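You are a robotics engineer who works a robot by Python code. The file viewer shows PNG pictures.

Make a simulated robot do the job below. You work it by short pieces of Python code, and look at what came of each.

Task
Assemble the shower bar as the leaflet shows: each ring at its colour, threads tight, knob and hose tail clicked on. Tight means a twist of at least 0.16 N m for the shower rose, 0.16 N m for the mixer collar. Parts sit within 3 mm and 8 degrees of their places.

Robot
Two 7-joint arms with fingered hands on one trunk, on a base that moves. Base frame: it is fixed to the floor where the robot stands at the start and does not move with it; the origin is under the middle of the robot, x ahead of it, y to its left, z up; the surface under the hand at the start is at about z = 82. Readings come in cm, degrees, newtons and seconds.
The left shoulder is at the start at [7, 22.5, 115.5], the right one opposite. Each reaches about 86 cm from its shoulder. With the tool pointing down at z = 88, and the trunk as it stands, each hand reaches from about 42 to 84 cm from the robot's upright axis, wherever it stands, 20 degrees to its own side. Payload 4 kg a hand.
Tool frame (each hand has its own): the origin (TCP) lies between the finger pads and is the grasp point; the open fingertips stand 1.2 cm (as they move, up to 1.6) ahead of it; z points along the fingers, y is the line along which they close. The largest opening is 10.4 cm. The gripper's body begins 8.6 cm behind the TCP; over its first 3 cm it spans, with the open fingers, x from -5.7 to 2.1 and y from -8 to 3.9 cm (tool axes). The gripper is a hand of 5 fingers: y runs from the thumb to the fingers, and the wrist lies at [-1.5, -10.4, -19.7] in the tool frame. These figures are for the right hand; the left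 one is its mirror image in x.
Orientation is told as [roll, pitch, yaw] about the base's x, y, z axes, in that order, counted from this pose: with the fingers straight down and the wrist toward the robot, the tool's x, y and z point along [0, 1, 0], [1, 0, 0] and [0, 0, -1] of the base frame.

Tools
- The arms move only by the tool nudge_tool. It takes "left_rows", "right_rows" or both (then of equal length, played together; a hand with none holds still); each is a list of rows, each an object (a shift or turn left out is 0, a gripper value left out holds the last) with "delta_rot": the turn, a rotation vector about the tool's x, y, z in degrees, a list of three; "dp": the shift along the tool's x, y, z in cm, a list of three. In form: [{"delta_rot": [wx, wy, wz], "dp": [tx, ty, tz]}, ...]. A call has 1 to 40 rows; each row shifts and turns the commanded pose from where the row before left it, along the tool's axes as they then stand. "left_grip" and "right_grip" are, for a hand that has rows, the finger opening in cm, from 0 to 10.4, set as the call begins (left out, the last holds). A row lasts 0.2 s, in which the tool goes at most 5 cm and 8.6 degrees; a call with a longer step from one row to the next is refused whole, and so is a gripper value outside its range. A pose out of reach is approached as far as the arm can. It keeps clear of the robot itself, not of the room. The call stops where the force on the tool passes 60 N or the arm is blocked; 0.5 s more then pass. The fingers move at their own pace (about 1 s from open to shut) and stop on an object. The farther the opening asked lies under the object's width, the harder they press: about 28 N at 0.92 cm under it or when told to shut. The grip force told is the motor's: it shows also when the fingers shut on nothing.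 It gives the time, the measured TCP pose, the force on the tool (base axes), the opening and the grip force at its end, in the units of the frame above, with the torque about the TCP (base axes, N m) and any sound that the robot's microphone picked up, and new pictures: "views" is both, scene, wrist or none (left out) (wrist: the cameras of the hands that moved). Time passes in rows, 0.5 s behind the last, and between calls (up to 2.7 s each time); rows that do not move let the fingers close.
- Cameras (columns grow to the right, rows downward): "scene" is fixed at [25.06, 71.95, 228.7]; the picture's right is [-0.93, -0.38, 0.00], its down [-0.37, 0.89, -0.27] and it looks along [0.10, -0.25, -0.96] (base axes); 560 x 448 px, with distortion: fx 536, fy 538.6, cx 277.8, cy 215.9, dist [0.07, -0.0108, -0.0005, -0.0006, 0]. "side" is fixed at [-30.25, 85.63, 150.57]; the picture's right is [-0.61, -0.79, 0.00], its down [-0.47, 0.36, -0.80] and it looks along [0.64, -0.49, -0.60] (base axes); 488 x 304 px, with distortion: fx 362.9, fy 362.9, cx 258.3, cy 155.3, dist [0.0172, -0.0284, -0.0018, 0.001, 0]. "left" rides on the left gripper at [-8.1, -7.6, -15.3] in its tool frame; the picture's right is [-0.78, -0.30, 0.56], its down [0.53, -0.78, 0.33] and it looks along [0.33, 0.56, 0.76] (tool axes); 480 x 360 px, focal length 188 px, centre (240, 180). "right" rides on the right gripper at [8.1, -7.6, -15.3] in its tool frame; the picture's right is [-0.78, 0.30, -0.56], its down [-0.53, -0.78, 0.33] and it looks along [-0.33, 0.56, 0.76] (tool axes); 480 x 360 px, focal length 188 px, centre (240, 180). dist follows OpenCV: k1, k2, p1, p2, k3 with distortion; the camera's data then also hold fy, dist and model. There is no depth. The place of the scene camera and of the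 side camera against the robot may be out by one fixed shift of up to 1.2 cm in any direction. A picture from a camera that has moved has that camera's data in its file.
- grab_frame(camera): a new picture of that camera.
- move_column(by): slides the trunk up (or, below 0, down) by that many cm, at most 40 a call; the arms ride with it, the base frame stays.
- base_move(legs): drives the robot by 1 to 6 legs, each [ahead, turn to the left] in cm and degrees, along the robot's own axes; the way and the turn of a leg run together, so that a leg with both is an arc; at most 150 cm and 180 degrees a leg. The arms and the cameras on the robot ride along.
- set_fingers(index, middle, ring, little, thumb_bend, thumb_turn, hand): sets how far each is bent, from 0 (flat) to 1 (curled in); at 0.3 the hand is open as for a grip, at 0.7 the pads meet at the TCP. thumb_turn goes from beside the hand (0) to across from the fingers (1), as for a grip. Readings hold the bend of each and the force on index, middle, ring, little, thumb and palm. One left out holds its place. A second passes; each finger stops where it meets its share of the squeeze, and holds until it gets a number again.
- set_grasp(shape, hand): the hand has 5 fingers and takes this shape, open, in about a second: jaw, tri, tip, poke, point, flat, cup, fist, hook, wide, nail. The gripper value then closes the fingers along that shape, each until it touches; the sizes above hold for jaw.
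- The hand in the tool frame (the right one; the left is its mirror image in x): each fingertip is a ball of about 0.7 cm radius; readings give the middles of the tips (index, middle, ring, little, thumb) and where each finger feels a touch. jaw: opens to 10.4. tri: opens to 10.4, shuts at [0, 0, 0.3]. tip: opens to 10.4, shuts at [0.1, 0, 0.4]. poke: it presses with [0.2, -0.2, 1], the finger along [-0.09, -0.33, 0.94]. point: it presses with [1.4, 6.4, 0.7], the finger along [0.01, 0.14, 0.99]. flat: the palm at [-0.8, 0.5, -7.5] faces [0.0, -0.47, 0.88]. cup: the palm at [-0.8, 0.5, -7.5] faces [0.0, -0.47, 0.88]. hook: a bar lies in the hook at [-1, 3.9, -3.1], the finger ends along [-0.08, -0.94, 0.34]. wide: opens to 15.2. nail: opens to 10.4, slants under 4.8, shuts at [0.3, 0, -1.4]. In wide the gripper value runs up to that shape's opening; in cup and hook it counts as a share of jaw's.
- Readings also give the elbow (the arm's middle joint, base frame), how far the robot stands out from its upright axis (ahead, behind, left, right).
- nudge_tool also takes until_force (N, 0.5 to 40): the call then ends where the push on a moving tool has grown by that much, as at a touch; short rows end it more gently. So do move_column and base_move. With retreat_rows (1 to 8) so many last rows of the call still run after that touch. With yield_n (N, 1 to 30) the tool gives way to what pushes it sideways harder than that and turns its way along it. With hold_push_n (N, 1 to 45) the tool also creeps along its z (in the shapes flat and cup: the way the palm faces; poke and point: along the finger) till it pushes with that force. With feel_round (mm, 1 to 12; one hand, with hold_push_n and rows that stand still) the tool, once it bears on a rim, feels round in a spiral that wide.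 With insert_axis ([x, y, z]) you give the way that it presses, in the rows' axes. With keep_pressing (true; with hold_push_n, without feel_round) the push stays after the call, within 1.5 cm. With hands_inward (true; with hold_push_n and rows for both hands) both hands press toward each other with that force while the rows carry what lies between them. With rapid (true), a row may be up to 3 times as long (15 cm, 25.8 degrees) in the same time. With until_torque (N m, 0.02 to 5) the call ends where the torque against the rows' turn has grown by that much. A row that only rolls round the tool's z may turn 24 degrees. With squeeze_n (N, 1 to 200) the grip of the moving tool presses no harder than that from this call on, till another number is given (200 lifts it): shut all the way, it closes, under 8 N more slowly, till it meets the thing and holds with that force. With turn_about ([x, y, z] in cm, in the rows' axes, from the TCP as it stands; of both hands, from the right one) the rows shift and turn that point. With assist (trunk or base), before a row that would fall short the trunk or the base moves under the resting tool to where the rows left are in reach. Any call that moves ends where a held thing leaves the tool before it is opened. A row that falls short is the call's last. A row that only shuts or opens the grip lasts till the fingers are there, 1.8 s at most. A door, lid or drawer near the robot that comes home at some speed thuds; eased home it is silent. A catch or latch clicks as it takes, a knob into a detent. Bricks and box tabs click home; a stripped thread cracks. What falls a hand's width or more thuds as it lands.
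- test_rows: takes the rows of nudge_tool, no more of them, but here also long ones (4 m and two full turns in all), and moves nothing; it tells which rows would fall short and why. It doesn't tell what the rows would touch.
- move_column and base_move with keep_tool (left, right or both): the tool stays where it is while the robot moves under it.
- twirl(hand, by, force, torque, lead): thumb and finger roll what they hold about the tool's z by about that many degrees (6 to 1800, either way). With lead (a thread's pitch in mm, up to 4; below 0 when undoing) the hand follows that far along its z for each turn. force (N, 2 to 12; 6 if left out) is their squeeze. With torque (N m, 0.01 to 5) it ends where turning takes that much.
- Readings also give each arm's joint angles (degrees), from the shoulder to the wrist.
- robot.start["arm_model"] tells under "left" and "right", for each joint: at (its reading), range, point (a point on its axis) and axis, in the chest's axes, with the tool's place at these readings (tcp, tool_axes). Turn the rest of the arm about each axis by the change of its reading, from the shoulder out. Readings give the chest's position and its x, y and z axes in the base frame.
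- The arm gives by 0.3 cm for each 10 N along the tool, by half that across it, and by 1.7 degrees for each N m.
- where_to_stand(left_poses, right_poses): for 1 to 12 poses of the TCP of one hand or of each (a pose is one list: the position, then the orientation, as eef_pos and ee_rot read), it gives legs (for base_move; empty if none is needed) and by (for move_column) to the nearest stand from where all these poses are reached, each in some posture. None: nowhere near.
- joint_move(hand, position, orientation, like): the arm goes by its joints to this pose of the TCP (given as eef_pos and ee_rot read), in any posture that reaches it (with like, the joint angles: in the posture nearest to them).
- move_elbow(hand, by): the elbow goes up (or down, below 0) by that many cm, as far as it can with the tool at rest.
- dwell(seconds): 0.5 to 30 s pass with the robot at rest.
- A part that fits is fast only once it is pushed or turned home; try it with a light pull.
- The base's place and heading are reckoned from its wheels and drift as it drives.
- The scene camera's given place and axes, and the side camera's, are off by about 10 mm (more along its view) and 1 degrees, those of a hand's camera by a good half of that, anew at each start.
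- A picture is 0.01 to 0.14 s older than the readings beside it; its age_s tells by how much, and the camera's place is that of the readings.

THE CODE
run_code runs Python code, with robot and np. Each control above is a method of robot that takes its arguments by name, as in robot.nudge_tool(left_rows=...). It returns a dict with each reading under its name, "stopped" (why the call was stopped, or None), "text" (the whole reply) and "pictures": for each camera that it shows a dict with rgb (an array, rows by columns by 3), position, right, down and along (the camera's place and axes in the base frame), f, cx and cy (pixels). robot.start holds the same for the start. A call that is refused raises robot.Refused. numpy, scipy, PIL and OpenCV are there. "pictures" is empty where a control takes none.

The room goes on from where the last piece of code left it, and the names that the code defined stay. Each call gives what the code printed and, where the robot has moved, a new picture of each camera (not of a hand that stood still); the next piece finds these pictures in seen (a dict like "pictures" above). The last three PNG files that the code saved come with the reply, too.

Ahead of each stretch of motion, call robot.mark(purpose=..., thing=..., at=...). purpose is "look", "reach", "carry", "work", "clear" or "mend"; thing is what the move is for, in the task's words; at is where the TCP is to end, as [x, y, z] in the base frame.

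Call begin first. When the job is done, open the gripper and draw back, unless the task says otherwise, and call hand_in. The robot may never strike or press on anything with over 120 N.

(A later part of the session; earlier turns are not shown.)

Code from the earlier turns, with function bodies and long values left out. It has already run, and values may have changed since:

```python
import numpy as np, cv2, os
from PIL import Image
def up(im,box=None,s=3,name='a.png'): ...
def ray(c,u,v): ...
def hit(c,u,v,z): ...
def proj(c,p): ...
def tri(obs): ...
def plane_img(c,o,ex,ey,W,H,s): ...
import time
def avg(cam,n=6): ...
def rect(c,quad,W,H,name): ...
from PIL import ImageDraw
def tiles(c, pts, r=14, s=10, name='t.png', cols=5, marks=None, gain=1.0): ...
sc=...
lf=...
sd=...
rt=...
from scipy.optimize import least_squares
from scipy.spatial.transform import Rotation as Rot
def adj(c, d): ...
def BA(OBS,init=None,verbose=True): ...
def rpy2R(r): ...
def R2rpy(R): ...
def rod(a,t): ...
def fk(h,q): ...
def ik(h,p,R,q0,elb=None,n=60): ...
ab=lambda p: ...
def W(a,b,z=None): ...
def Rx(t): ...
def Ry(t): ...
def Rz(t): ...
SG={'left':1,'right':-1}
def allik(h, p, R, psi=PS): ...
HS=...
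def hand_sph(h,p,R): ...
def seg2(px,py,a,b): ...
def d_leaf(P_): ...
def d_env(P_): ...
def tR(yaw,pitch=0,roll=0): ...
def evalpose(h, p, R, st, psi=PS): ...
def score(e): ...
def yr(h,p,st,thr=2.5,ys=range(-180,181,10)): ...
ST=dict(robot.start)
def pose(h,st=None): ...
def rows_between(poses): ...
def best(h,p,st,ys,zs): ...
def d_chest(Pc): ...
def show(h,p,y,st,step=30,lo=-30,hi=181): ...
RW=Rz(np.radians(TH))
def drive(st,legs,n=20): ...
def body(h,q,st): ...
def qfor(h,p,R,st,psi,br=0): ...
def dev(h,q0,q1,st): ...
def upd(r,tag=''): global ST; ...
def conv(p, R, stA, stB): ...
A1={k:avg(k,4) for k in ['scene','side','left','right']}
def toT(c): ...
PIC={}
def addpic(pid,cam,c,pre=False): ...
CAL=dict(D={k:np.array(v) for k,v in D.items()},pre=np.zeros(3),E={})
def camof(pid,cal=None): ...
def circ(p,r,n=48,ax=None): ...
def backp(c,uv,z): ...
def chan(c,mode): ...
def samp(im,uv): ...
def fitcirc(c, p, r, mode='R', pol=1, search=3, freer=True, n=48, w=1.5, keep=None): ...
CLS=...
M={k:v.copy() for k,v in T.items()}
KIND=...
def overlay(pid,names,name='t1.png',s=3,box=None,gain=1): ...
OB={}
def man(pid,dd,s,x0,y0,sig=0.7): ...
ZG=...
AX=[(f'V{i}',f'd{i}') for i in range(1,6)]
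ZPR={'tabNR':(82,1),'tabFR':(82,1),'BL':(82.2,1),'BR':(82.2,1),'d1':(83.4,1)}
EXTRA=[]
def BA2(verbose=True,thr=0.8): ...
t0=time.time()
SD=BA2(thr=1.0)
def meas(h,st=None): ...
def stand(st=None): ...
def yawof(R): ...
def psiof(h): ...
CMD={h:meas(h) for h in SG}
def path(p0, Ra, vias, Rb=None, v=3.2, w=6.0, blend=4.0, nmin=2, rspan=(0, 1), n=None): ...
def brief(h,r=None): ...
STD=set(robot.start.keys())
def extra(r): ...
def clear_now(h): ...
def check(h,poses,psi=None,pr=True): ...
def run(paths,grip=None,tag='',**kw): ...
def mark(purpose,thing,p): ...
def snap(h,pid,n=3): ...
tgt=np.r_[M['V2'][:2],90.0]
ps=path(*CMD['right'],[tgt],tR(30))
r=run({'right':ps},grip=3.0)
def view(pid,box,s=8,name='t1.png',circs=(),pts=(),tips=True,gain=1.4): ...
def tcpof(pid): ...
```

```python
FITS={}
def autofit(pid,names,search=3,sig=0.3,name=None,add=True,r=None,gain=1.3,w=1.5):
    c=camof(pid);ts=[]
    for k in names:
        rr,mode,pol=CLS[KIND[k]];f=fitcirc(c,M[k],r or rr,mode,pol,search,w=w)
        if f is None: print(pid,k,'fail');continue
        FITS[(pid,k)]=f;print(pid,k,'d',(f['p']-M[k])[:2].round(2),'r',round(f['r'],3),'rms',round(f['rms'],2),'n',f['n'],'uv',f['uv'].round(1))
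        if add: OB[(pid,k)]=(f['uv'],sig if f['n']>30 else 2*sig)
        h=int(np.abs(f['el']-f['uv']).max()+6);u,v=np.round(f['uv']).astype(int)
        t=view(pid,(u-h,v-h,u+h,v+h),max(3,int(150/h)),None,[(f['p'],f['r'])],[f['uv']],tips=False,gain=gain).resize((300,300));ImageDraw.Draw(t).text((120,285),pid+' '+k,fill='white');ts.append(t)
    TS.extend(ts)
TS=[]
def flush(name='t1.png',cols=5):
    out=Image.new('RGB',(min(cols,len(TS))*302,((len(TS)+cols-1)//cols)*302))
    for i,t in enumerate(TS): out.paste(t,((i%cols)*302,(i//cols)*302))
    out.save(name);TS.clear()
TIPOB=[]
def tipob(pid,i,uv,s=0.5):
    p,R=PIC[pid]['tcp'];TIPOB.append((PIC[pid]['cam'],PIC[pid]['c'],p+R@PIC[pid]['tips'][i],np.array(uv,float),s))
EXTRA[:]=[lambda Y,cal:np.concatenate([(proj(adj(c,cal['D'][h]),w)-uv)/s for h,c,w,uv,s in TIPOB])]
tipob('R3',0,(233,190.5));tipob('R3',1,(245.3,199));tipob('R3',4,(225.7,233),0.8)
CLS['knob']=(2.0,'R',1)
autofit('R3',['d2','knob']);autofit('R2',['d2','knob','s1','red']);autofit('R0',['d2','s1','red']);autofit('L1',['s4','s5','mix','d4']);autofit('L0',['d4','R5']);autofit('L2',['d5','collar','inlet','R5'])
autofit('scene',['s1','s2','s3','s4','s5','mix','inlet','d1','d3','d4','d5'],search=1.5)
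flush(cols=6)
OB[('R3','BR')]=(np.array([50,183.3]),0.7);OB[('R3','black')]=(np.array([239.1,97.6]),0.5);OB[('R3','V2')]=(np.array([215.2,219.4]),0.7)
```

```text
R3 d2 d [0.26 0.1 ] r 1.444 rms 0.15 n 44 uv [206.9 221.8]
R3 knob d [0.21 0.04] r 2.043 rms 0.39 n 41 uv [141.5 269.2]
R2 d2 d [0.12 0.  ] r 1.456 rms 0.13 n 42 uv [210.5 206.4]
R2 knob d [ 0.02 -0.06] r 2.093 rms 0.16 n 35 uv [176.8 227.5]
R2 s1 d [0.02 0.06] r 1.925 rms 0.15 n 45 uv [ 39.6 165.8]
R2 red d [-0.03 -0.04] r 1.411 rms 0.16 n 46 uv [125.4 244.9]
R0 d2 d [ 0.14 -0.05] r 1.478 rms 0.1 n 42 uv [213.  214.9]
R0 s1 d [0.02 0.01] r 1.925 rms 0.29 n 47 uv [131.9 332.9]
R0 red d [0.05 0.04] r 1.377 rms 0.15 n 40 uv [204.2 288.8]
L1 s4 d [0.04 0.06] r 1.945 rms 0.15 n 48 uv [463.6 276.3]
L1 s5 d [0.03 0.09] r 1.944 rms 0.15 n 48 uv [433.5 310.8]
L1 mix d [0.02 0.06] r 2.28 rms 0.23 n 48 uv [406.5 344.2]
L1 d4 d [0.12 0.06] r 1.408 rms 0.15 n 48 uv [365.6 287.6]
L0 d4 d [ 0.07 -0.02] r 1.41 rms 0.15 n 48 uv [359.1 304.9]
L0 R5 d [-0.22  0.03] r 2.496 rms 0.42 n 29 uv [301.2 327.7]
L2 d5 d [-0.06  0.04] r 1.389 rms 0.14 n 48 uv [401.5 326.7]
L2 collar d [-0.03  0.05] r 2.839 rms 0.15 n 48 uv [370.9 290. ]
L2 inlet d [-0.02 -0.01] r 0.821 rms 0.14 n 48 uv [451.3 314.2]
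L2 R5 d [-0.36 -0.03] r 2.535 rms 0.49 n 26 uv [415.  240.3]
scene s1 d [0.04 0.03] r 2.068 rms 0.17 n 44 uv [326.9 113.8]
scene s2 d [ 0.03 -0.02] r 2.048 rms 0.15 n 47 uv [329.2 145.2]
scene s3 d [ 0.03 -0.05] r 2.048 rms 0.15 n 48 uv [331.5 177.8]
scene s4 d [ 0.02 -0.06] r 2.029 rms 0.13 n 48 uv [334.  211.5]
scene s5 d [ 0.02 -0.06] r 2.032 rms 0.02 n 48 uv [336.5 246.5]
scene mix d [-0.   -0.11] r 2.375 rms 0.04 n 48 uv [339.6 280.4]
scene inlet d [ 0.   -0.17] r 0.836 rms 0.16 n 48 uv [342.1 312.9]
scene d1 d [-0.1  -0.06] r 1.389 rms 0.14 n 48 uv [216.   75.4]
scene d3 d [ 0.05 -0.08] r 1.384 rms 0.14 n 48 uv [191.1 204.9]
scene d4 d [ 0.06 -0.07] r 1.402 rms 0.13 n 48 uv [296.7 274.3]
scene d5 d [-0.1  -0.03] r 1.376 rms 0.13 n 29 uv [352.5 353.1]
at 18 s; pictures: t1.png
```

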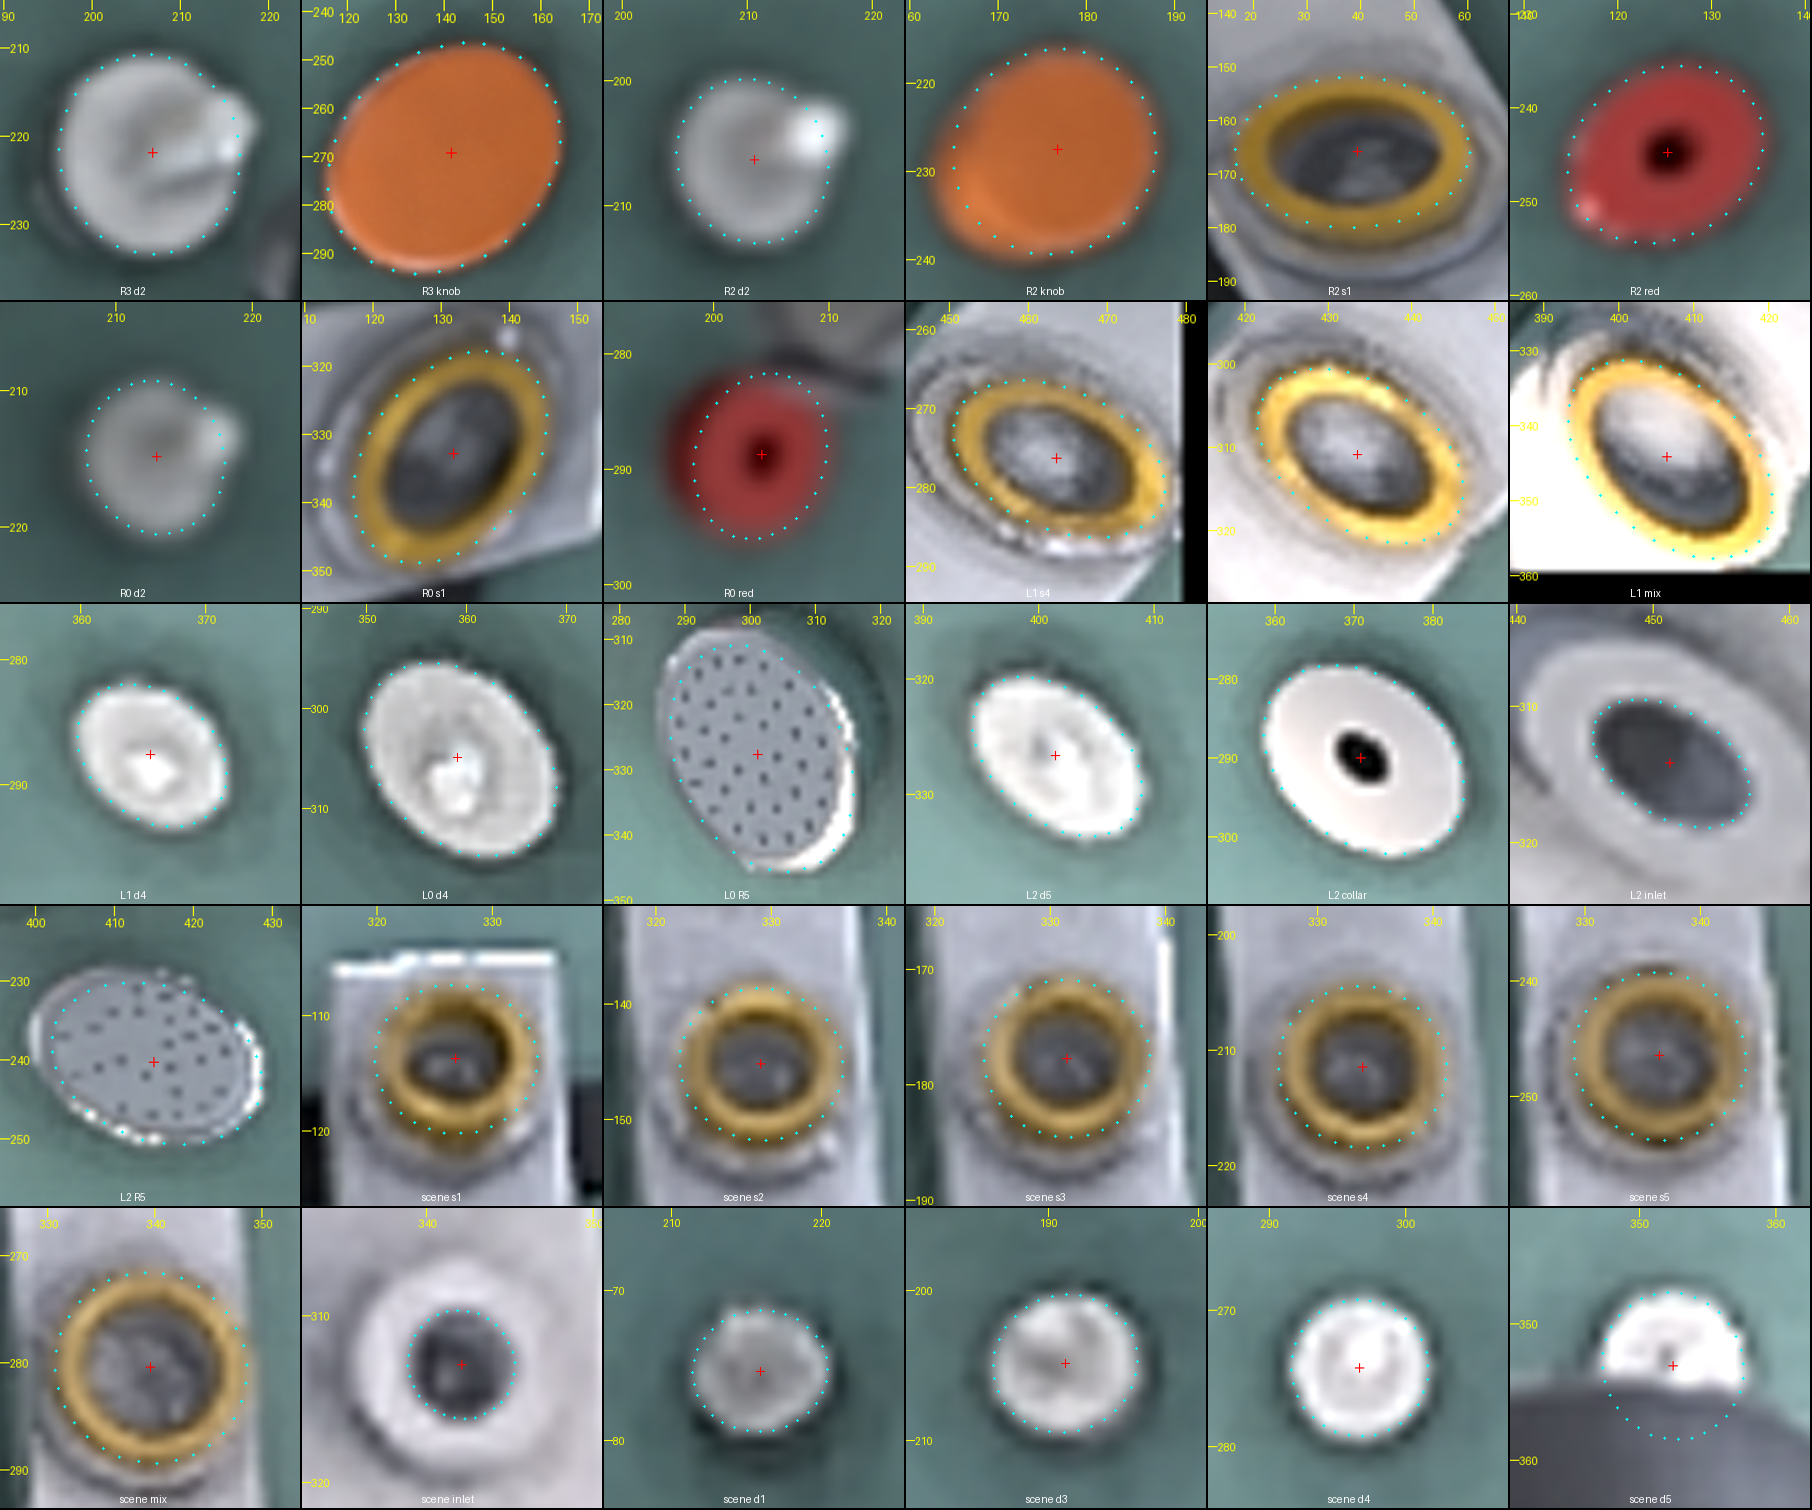

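```python
OB[('L0','R5')]=(np.array([300.7,326.7]),0.7);man('L2',dict(R5=(748,835)),6,290,100);OB.pop(('scene','d5'))
CLS['valve']=(1.41,'R',1);CLS['sock']=(1.93,'yel',1);CLS['mixo']=(2.28,'yel',1);CLS['collar']=(2.84,'R',1);CLS['knob']=(2.05,'R',1)
SD=BA2(thr=1.0)
for k in ['V2','d2','s1','s2','knob','red','tabNR']: print(k,M[k].round(2),SD[k].round(2))
print(CAL['E']['R3'].round(2))
tgt=np.r_[M['V2'][:2],M['V2'][2]-0.45]
mark('reach','valve',tgt)
r=run({'right':path(*CMD['right'],[tgt],v=2)},grip=2.4)
snap('right','R4')
view('R4',(195,165,275,245),12,'t1.png',[(M['d2'],1.41),(M['V2'],0.33)])
```

```text
cost 80.2 n 215
scene [ 0.92 -0.33 -2.25  0.89 -0.41 -0.6 ] [0.65 0.62 0.44 0.22 0.24 0.16]
side [ 0.89  0.42 -0.83  0.3  -1.13 -0.48] [0.47 0.39 0.45 0.19 0.22 0.22]
left [-0.19 -0.11  1.19 -0.11 -0.02 -0.11] [0.23 0.21 0.24 0.18 0.16 0.16]
right [ 0.38  0.53 -0.22  0.27  0.74 -0.53] [0.08 0.07 0.24 0.14 0.21 0.16]
pre [0.42 0.32 0.89]
bad [('L1', 'g21', [-1.0, 0.7]), ('L1', 'g12', [-0.7, 1.4]), ('R1', 'V1', [0.4, -1.3]), ('R1', 'barFR', [1.7, -0.3])]
V2 [ 56.65 -33.52  85.3 ] [0.16 0.09 0.22]
d2 [ 56.65 -33.52  83.16] [0.16 0.09 0.23]
s1 [ 35.94 -17.46  87.8 ] [0.17 0.1  0.2 ]
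s2 [35.8 -7.5 87.8] [0.17 0.1  0.2 ]
knob [ 48.01 -33.48  83.9 ] [0.16 0.09 0.27]
red [ 39.98 -31.5   83.58] [0.16 0.1  0.21]
tabNR [ 27.97 -40.98  81.98] [0.21 0.19 0.29]
[-0.04 -0.05 -0.01 -0.02  0.01 -0.01]
right t19.5 p[ 56.73 -33.43  84.86] yaw 30.2 err[0.08 0.1  0.01][ 0.1 -0.1  0.2] F[-0.3 -0.4 -0.2] T[-0.04  0.02 -0.03] gap 2.39 gf 0.1 ff[0.0, 0.1, 0.1, 0.0, 0.0, 0.0] q[-23  22  26  87  63 -54 -62] psi 49.0 chest 142.55
  STOP: None {"right joints allow a turn about the tool's z of": [60.0, -160.0]}
at 20 s; pictures: scene, right, side, t1.png
```

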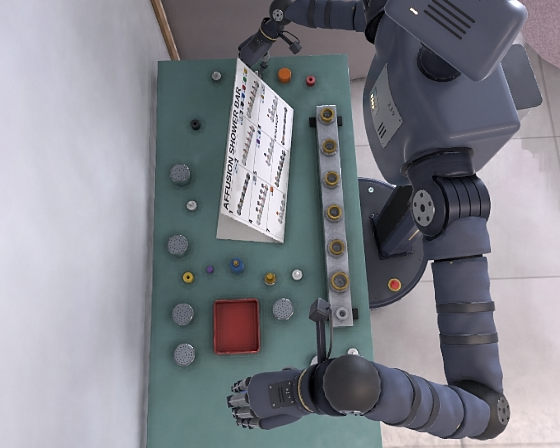

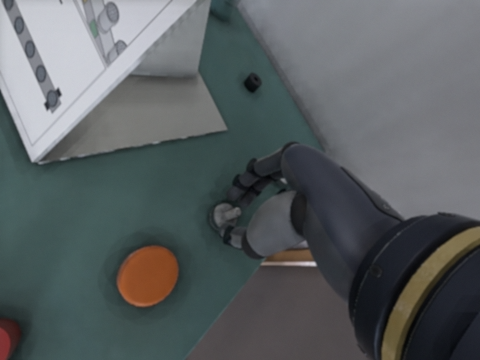

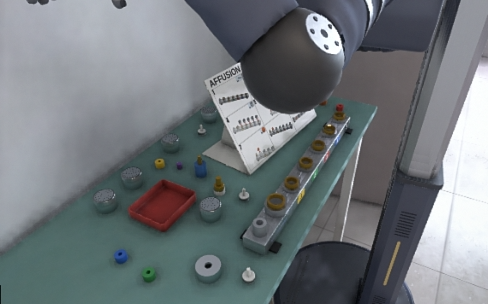

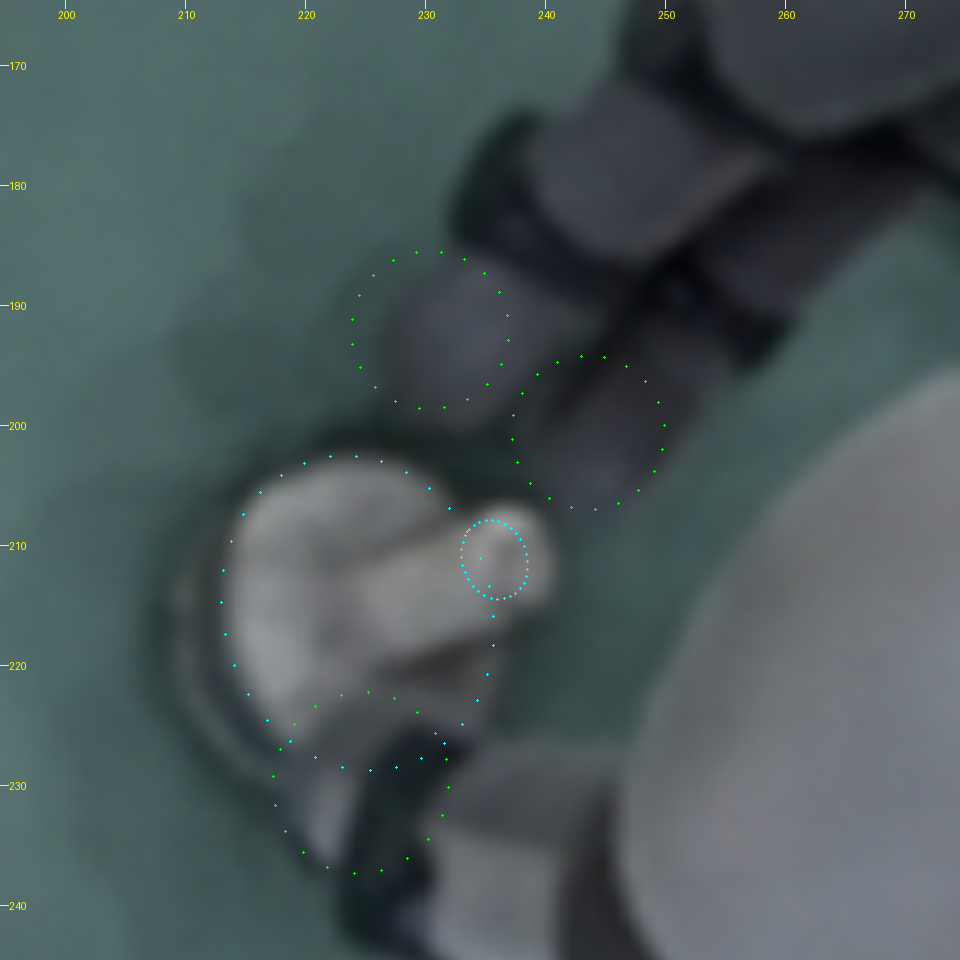

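```python
print(PIC['R4']['tips'])
tipob('R4',0,(232,193.5),0.7);tipob('R4',1,(244.2,201),0.7);tipob('R4',4,(225,229.8),0.8)
TIPOB[:]=[(a,b,c,d,max(e,0.7)) for a,b,c,d,e in TIPOB]
autofit('R4',['d2','knob'],search=1.5);OB[('R4','V2')]=(np.array([236.6,211.0]),0.5)
SD=BA2(thr=1.2);p,R=tcpof('R4');print('valve in tool',(R.T@(M['V2']-p)).round(2),(R.T@(M['d2']-p)).round(2))
STD|={h+" joints allow a turn about the tool's z of" for h in SG}
def hold(h,n=1): return [CMD[h]]*(n+1)
r=run({'right':hold('right',1)},grip=0,squeeze_n=8);print(r['text'])
snap('right','R5')
view('R5',(195,165,275,245),12,'t2.png',[(M['d2'],1.41),(M['V2'],0.45)]);flush()
```

```text
[[ 0.91  1.91  0.39]
 [-0.91  1.91  0.36]
 [-2.45 -0.7  -5.56]
 [-3.57 -0.92 -6.26]
 [ 0.05 -2.05  0.3 ]]
R4 d2 d [ 0.05 -0.07] r 1.438 rms 0.26 n 32 uv [225.4 215.7]
R4 knob d [ 0.06 -0.12] r 2.027 rms 0.17 n 35 uv [150.6 273.8]
cost 89.8 n 227
scene [ 0.97 -0.2  -2.37  0.92 -0.41 -0.6 ] [0.65 0.61 0.43 0.22 0.24 0.16]
side [ 0.88  0.43 -0.96  0.32 -1.11 -0.48] [0.47 0.39 0.44 0.19 0.22 0.22]
left [-0.28 -0.07  1.13 -0.11 -0.02 -0.1 ] [0.23 0.21 0.23 0.18 0.16 0.16]
right [ 0.31  0.46 -0.36  0.25  0.81 -0.56] [0.07 0.07 0.22 0.13 0.19 0.15]
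pre [0.37 0.29 0.9 ]
bad [('L1', 'g12', [-0.7, 1.4]), ('R1', 'V1', [0.4, -1.4]), ('R1', 'barFR', [1.7, -0.3])]
valve in tool [-0.03 -0.14 -0.55] [-0.03 -0.14  1.62]
right t21.2 p[ 56.7  -33.44  84.88] yaw 30.2 err[0.05 0.09 0.03][-0.  -0.1  0.2] F[-0.3  0.1 -0.2] T[-0.    0.02  0.03] gap 0.0 gf 5.6 ff[0.4, 0.0, 0.1, 0.1, 0.0, 0.0] q[-23  22  26  87  63 -54 -62] psi 49.0 chest 142.55
  STOP: None {'left_mean force': [-0.01, 0.1, 0.03], 'right_mean force': [0.2, -0.01, 0.08], 'right_touch': [[0.41, 0.86, -0.79], None, None, None, None]}
time: 21.2
left_eef_pos: [24.15, 74.1, 139.07]
left_ee_rot: [0.0, -0.1, 33.5]
left_ft_force: [-0.1, -0.3, 0.4]
left_mean force: [-0.01, 0.1, 0.03]
left_torque: [0.02, -0.01, -0.01]
left_finger_gap: 10.37
left_grasp_force: 0.1
left_shape: jaw
left_bend: [0.3, 0.3, 0.3, 0.3, 0.3, 0.97]
left_finger forces: [0.0, 0.1, 0.0, 0.0, 0.0, 0.0]
left_fingertips: [[-0.64, 5.76, 0.35], [1.05, 5.88, 0.38], [2.83, 5.98, 0.05], [4.33, 5.75, -1.9], [-0.04, -5.94, 0.2]]
left_joint angles: [16.7, 78.9, 24.7, 112.8, 82.0, -97.7, 18.0]
left_elbow: [-7.34, 63.84, 137.83]
right_eef_pos: [65.47, -6.85, 84.88]
right_ee_rot: [-0.1, -0.1, 54.8]
right_ft_force: [-0.3, 0.0, -0.2]
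right_mean force: [0.2, -0.01, 0.08]
right_torque: [-0.01, 0.02, 0.03]
right_finger_gap: 0.0
right_grasp_force: 5.6
right_shape: tri
right_bend: [0.71, 0.71, 0.98, 0.99, 0.72, 1.0]
right_finger forces: [0.4, 0.0, 0.1, 0.1, 0.0, 0.0]
right_fingertips: [[0.84, -0.12, 0.29], [-0.93, 0.27, 0.32], [-2.55, -0.76, -5.99], [-3.61, -0.85, -6.6], [-0.03, -0.3, 0.2]]
right_touch: [[0.41, 0.86, -0.79], -, -, -, -]
right_joint angles: [-23.4, 21.8, 26.3, 87.2, 63.3, -53.7, -62.3]
right_elbow: [31.08, -19.04, 114.03]
right joints allow a turn about the tool's z of: [60.0, -160.0]
trunk travel left (down, up): [-92.0, 2.0]
robot x, y, heading: [14.2, 12.58, 33.4]
stands out: [49.9, 27.0, 61.8, 55.5]
chest position: [14.23, 12.41, 142.55]
chest axes: [[0.8337, 0.5522, 0.0], [-0.5522, 0.8337, -0.0001], [0.0, 0.0001, 1.0]]
at 21 s; pictures: scene, right, side, t2.png, t1.png
```

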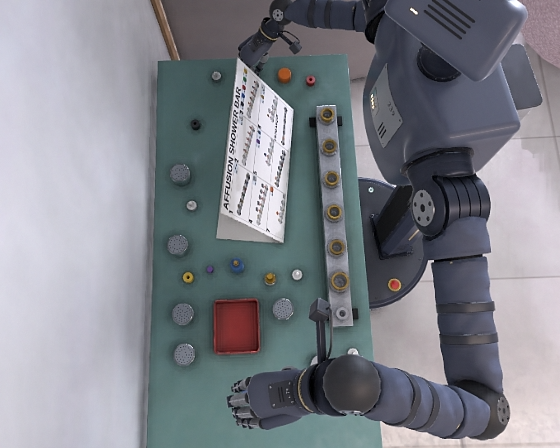

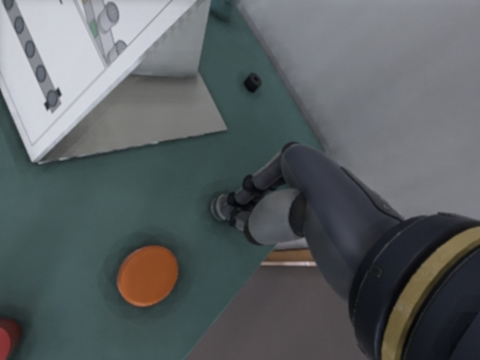

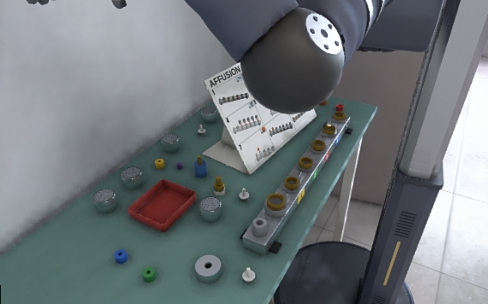

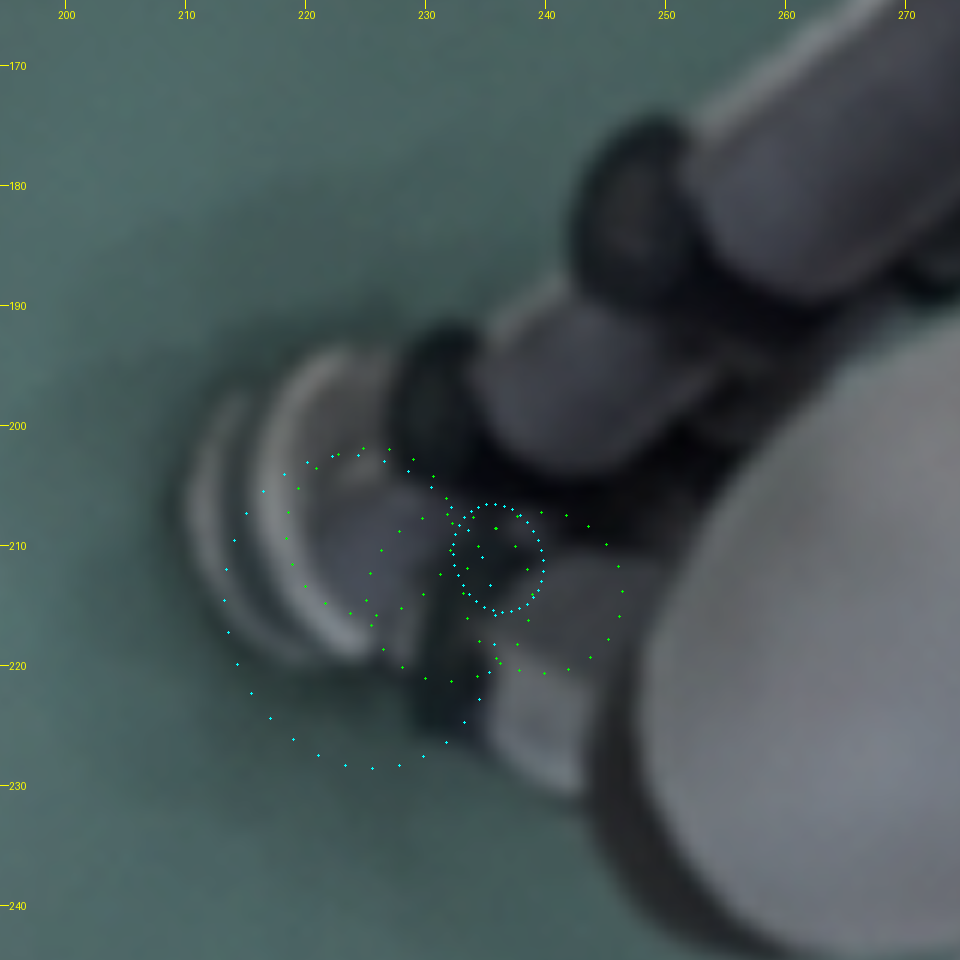

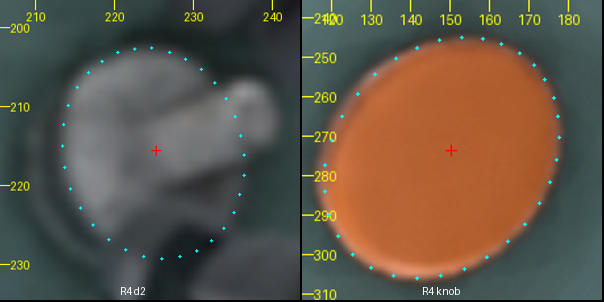

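```python
p,R=tcpof('R5')
a=view('R4',(200,185,250,240),14,None,[(M['d2'],1.41),(M['d2']-[0,0,0.3],1.41),(M['d2']-[0,0,1.05],1.41),(M['d2']-[0,0,1.35],1.41)],tips=False,gain=2)
sh=R@np.array([0.0,1.0,0])
b=view('R5',(200,185,250,240),14,None,[(M['d2']+sh,1.41),(M['d2']+sh-[0,0,1.35],1.41)],tips=False,gain=2)
o=Image.new('RGB',(1400,770));o.paste(a,(0,0));o.paste(b,(700,0));o.save('t1.png')
up(avg('scene')['rgb'],(230,30,300,100),14,'t2.png')
up(A1['side']['rgb'],(230,180,260,210),25,'t3.png')
```

```text
at 21 s; pictures: t1.png, t2.png, t3.png
```

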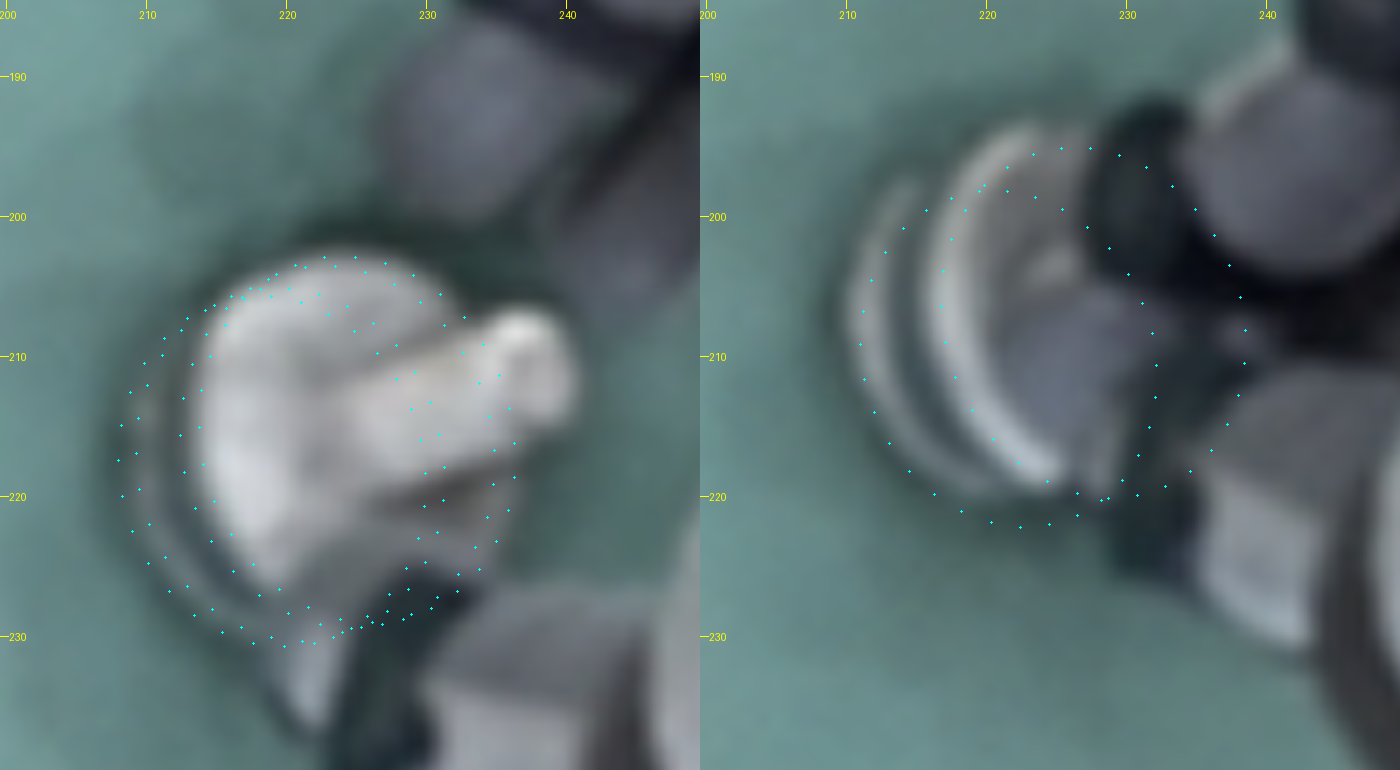

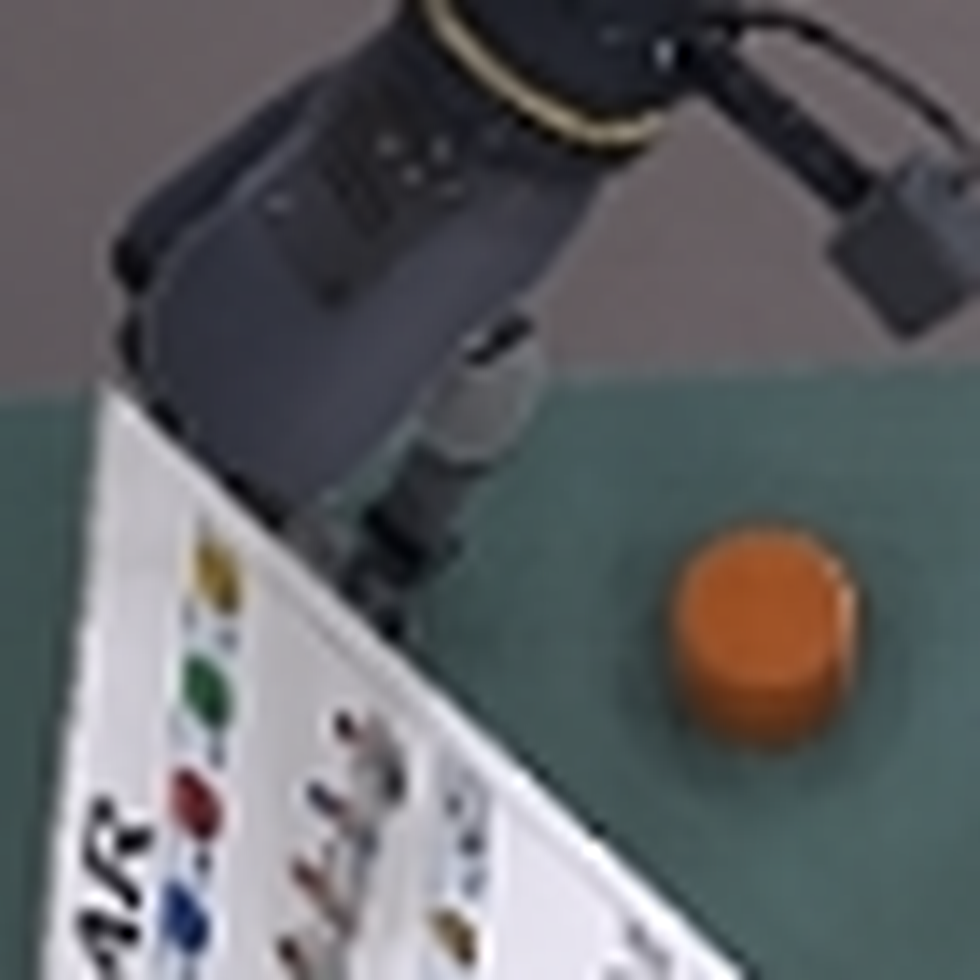

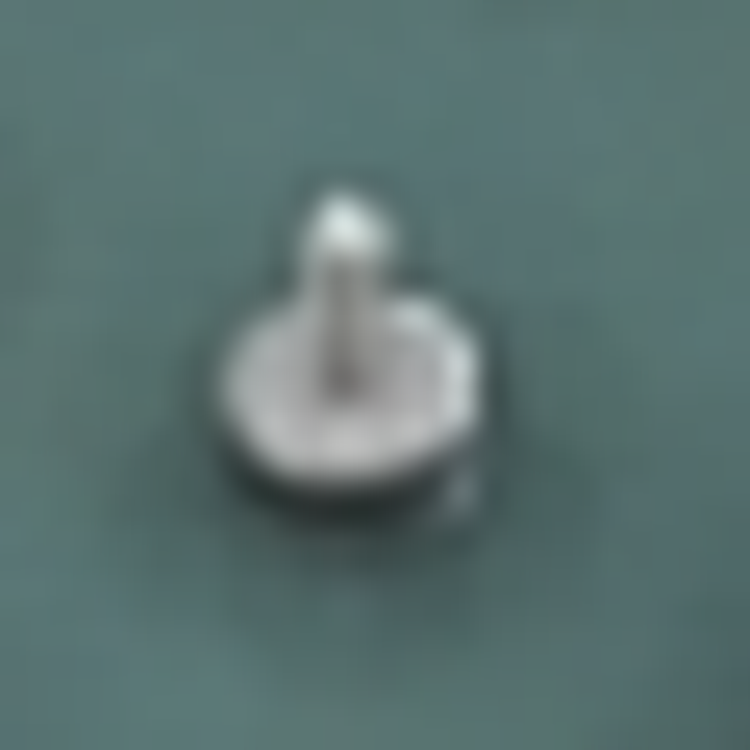

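```python
STD|={'left_mean force','right_mean force'}
tgt=CMD['right'][0]+[0,0,2.6]
mark('mend','valve',tgt)
r=run({'right':path(*CMD['right'],[tgt],n=5)})
snap('right','R6');print(r['right_fingertips'])
view('R6',(185,165,275,255),11,'t1.png',[(M['d2'],1.41),(M['V2'],0.42)])
```

```text
right t22.5 p[ 56.66 -33.41  87.5 ] yaw 30.2 err[0.01 0.12 0.05][-0.  -0.1  0.2] F[-0.2 -0.6 -0.3] T[ 0.    0.01 -0.01] gap 0.0 gf 7.9 ff[0.3, 0.1, 0.0, 0.1, 0.0, 0.0] q[-25  23  27  92  62 -56 -58] psi 50.0 chest 142.55
[[0.84, 0.07, 0.34], [-0.93, 0.27, 0.32], [-2.53, -0.5, -6.57], [-3.76, -0.48, -7.05], [0.08, -0.26, 0.14]]
at 22 s; pictures: scene, right, side, t1.png
```

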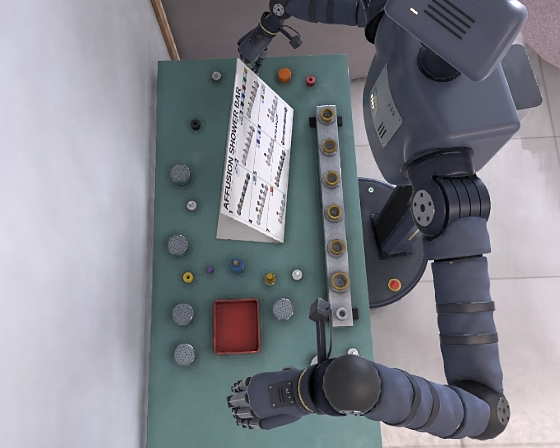

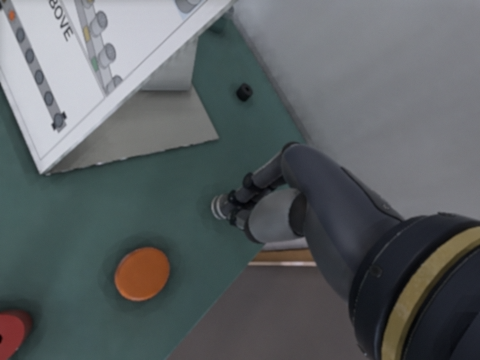

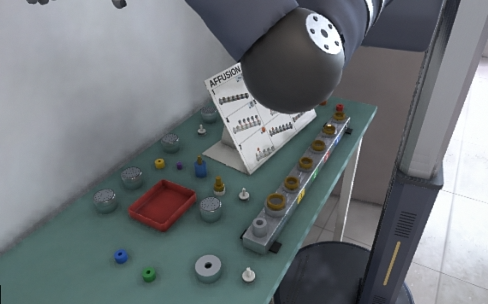

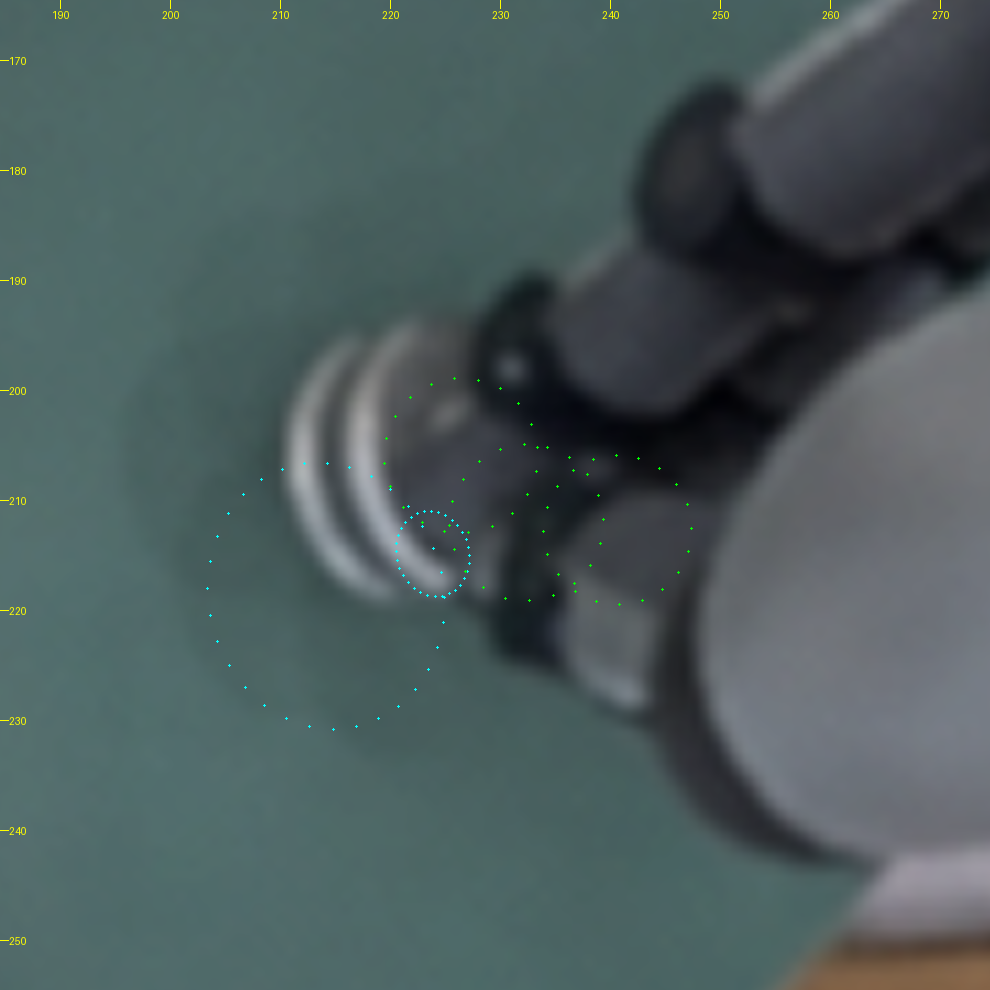

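```python
tgt=CMD['right'][0]-[0,0,2.6]
mark('mend','valve',tgt)
r=run({'right':path(*CMD['right'],[tgt],n=6)})
r=upd(robot.set_grasp(shape='tip',hand='right'));print(r['right_fingertips'],r['right_bend']);brief('right')
snap('right','R7')
view('R7',(185,150,285,250),10,'t1.png',[(M['d2'],1.41),(M['V2'],0.42)])
```

```text
right t23.9 p[ 56.72 -33.52  85.04] yaw 30.2 err[0.07 0.   0.19][ 0.1 -0.1  0.2] F[0.4 0.7 0.8] T[ 0.01 -0.02 -0.03] gap 0.0 gf 8.6 ff[0.7, 0.1, 0.0, 0.1, 0.0, 0.1] q[-24  22  26  87  64 -53 -62] psi 50.0 chest 142.55
  STOP: None {'right_touch': [[0.32, 0.93, -0.79], None, None, None, None]}
[[0.19, 5.64, 0.33], [-0.86, -0.55, -4.37], [-2.45, -0.65, -5.63], [-3.68, -0.77, -6.47], [0.01, -5.67, 0.22]] [0.32, 0.91, 0.96, 0.98, 0.33, 0.97]
right t24.8 p[ 56.49 -33.44  84.94] yaw 30.2 err[-0.16  0.08  0.09][-0.  -0.1  0.2] F[-0.2 -0.4  0. ] T[-0.01 -0.02  0.01] gap 9.68 gf 0.1 ff[0.0, 0.0, 0.0, 0.1, 0.0, 0.0] q[-24  22  26  87  64 -53 -62] psi 50.0 chest 142.55
at 25 s; pictures: scene, right, side, t1.png
```

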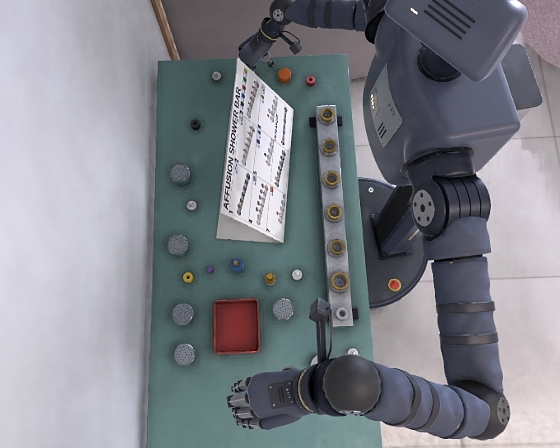

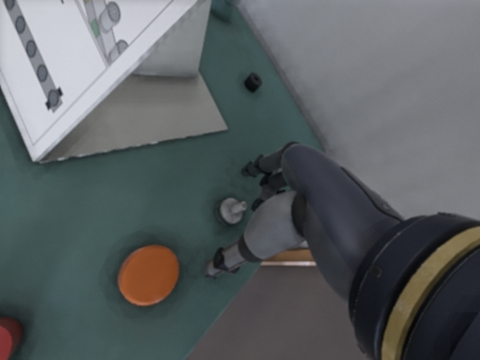

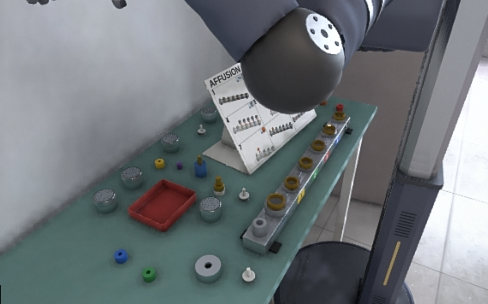

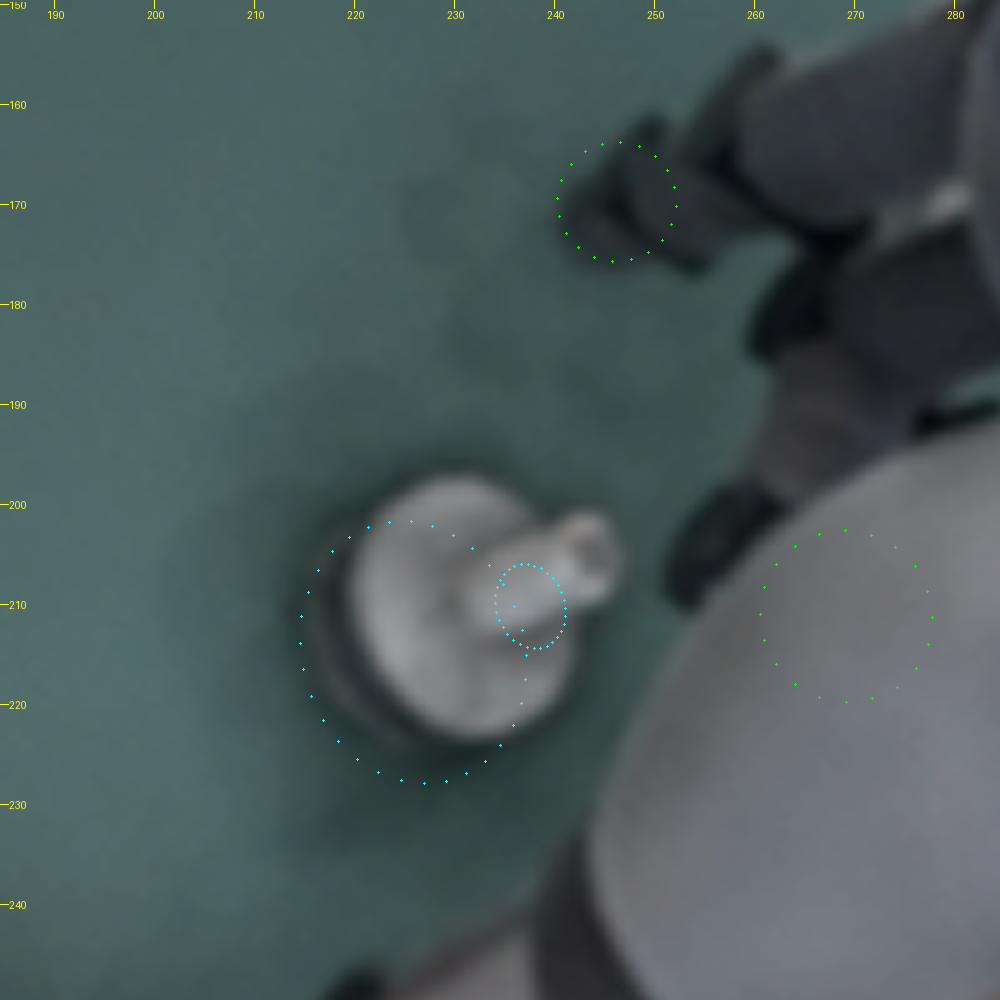

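```python
PV={h:0.08**2 for h in SG}
def fuse(h,reset=False,q=0.02):
    p,R=meas(h)
    if reset: PV[h]=0.08**2;CMD[h]=(p,R);return
    P_=PV[h]+q*q;k=P_/(P_+0.08**2);PV[h]=(1-k)*P_
    e=p-CMD[h][0]
    if np.abs(e).max()>0.35: k=1;PV[h]=0.08**2
    CMD[h]=(CMD[h][0]+k*e,Rot.from_rotvec(k*Rot.from_matrix(R@CMD[h][1].T).as_rotvec()).as_matrix()@CMD[h][1])
CMD['right']=(CMD['right'][0]+[0.025,0.06,0.06],Rot.from_rotvec(np.radians([0.05,-0.1,0.2])).as_matrix()@CMD['right'][1]);PV['right']=0.035**2
def run(paths,grip=None,tag='',free=True,**kw):
    a=dict(kw)
    for h,ps in paths.items():
        a[h+'_rows']=rows_between(ps)
        if grip is not None and (not isinstance(grip,dict) or h in grip): a[h+'_grip']=float(grip[h] if isinstance(grip,dict) else grip)
    r=upd(robot.nudge_tool(**a),tag)
    for h,ps in paths.items():
        CMD[h]=ps[-1];brief(h)
        if r.get('stopped') or 'hold_push_n' in kw: fuse(h,True)
        elif free: fuse(h,q=0.01+0.003*np.linalg.norm(ps[-1][0]-ps[0][0]))
    extra(r);return r
def snap(h,pid,n=3):
    addpic(pid,h,avg(h,n));c=PIC[pid]['c'];p,R=meas(h);pc,Rc=CMD[h];dR=Rc@R.T
    c['position']=pc+dR@(c['position']-p)
    for k in('right','down','along'): c[k]=dR@c[k]
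    PIC[pid]['tcp']=(pc.copy(),Rc.copy());PIC[pid]['tips']=np.array(ST[h+'_fingertips']);return pid
snap('right','R7')
M['d2b']=backp(camof('R7'),[231,210],M['d2'][2])[0];KIND['d2b']='valve';ZG[3].append('d2b')
autofit('R7',['d2b','knob'],search=2);flush('t2.png')
pv=FITS[('R7','d2b')]['p'];p,R=CMD['right'];print('in tool',(R.T@(pv-p)).round(2))
Rg=tR(30);tgt=np.r_[pv[:2],84.95]-Rg@np.array([0.1,0,0])
mark('mend','valve',tgt)
r=run({'right':path(*CMD['right'],[tgt],Rg,n=4)},grip=1.7);print(r['right_fingertips'])
snap('right','R8')
view('R8',(195,165,275,245),12,'t1.png',[(pv,1.41),(pv+[0,0,2.15],0.42)])
```

```text
R7 d2b d [ 0.07 -0.03] r 1.427 rms 0.23 n 42 uv [231.6 209.9]
R7 knob d [ 0.18 -0.05] r 1.997 rms 0.16 n 35 uv [151.4 273. ]
in tool [-0.47  0.85  1.68]
right t26.1 p[ 57.69 -33.55  84.94] yaw 30.2 err[-0.01 -0.02 -0.01][-0.  -0.1  0.2] F[-0.7 -0.3 -0.4] T[-0.01 -0.02 -0.01] gap 2.51 gf 4.4 ff[0.0, 0.0, 0.0, 0.0, 0.0, 0.0] q[-22  23  25  86  63 -54 -62] psi 48.0 chest 142.55
[[0.02, 1.82, 0.41], [-0.84, -0.42, -4.73], [-2.51, -0.67, -5.55], [-3.61, -0.79, -6.2], [0.0, -2.21, 0.27]]
at 26 s; pictures: scene, right, side, t2.png, t1.png
```

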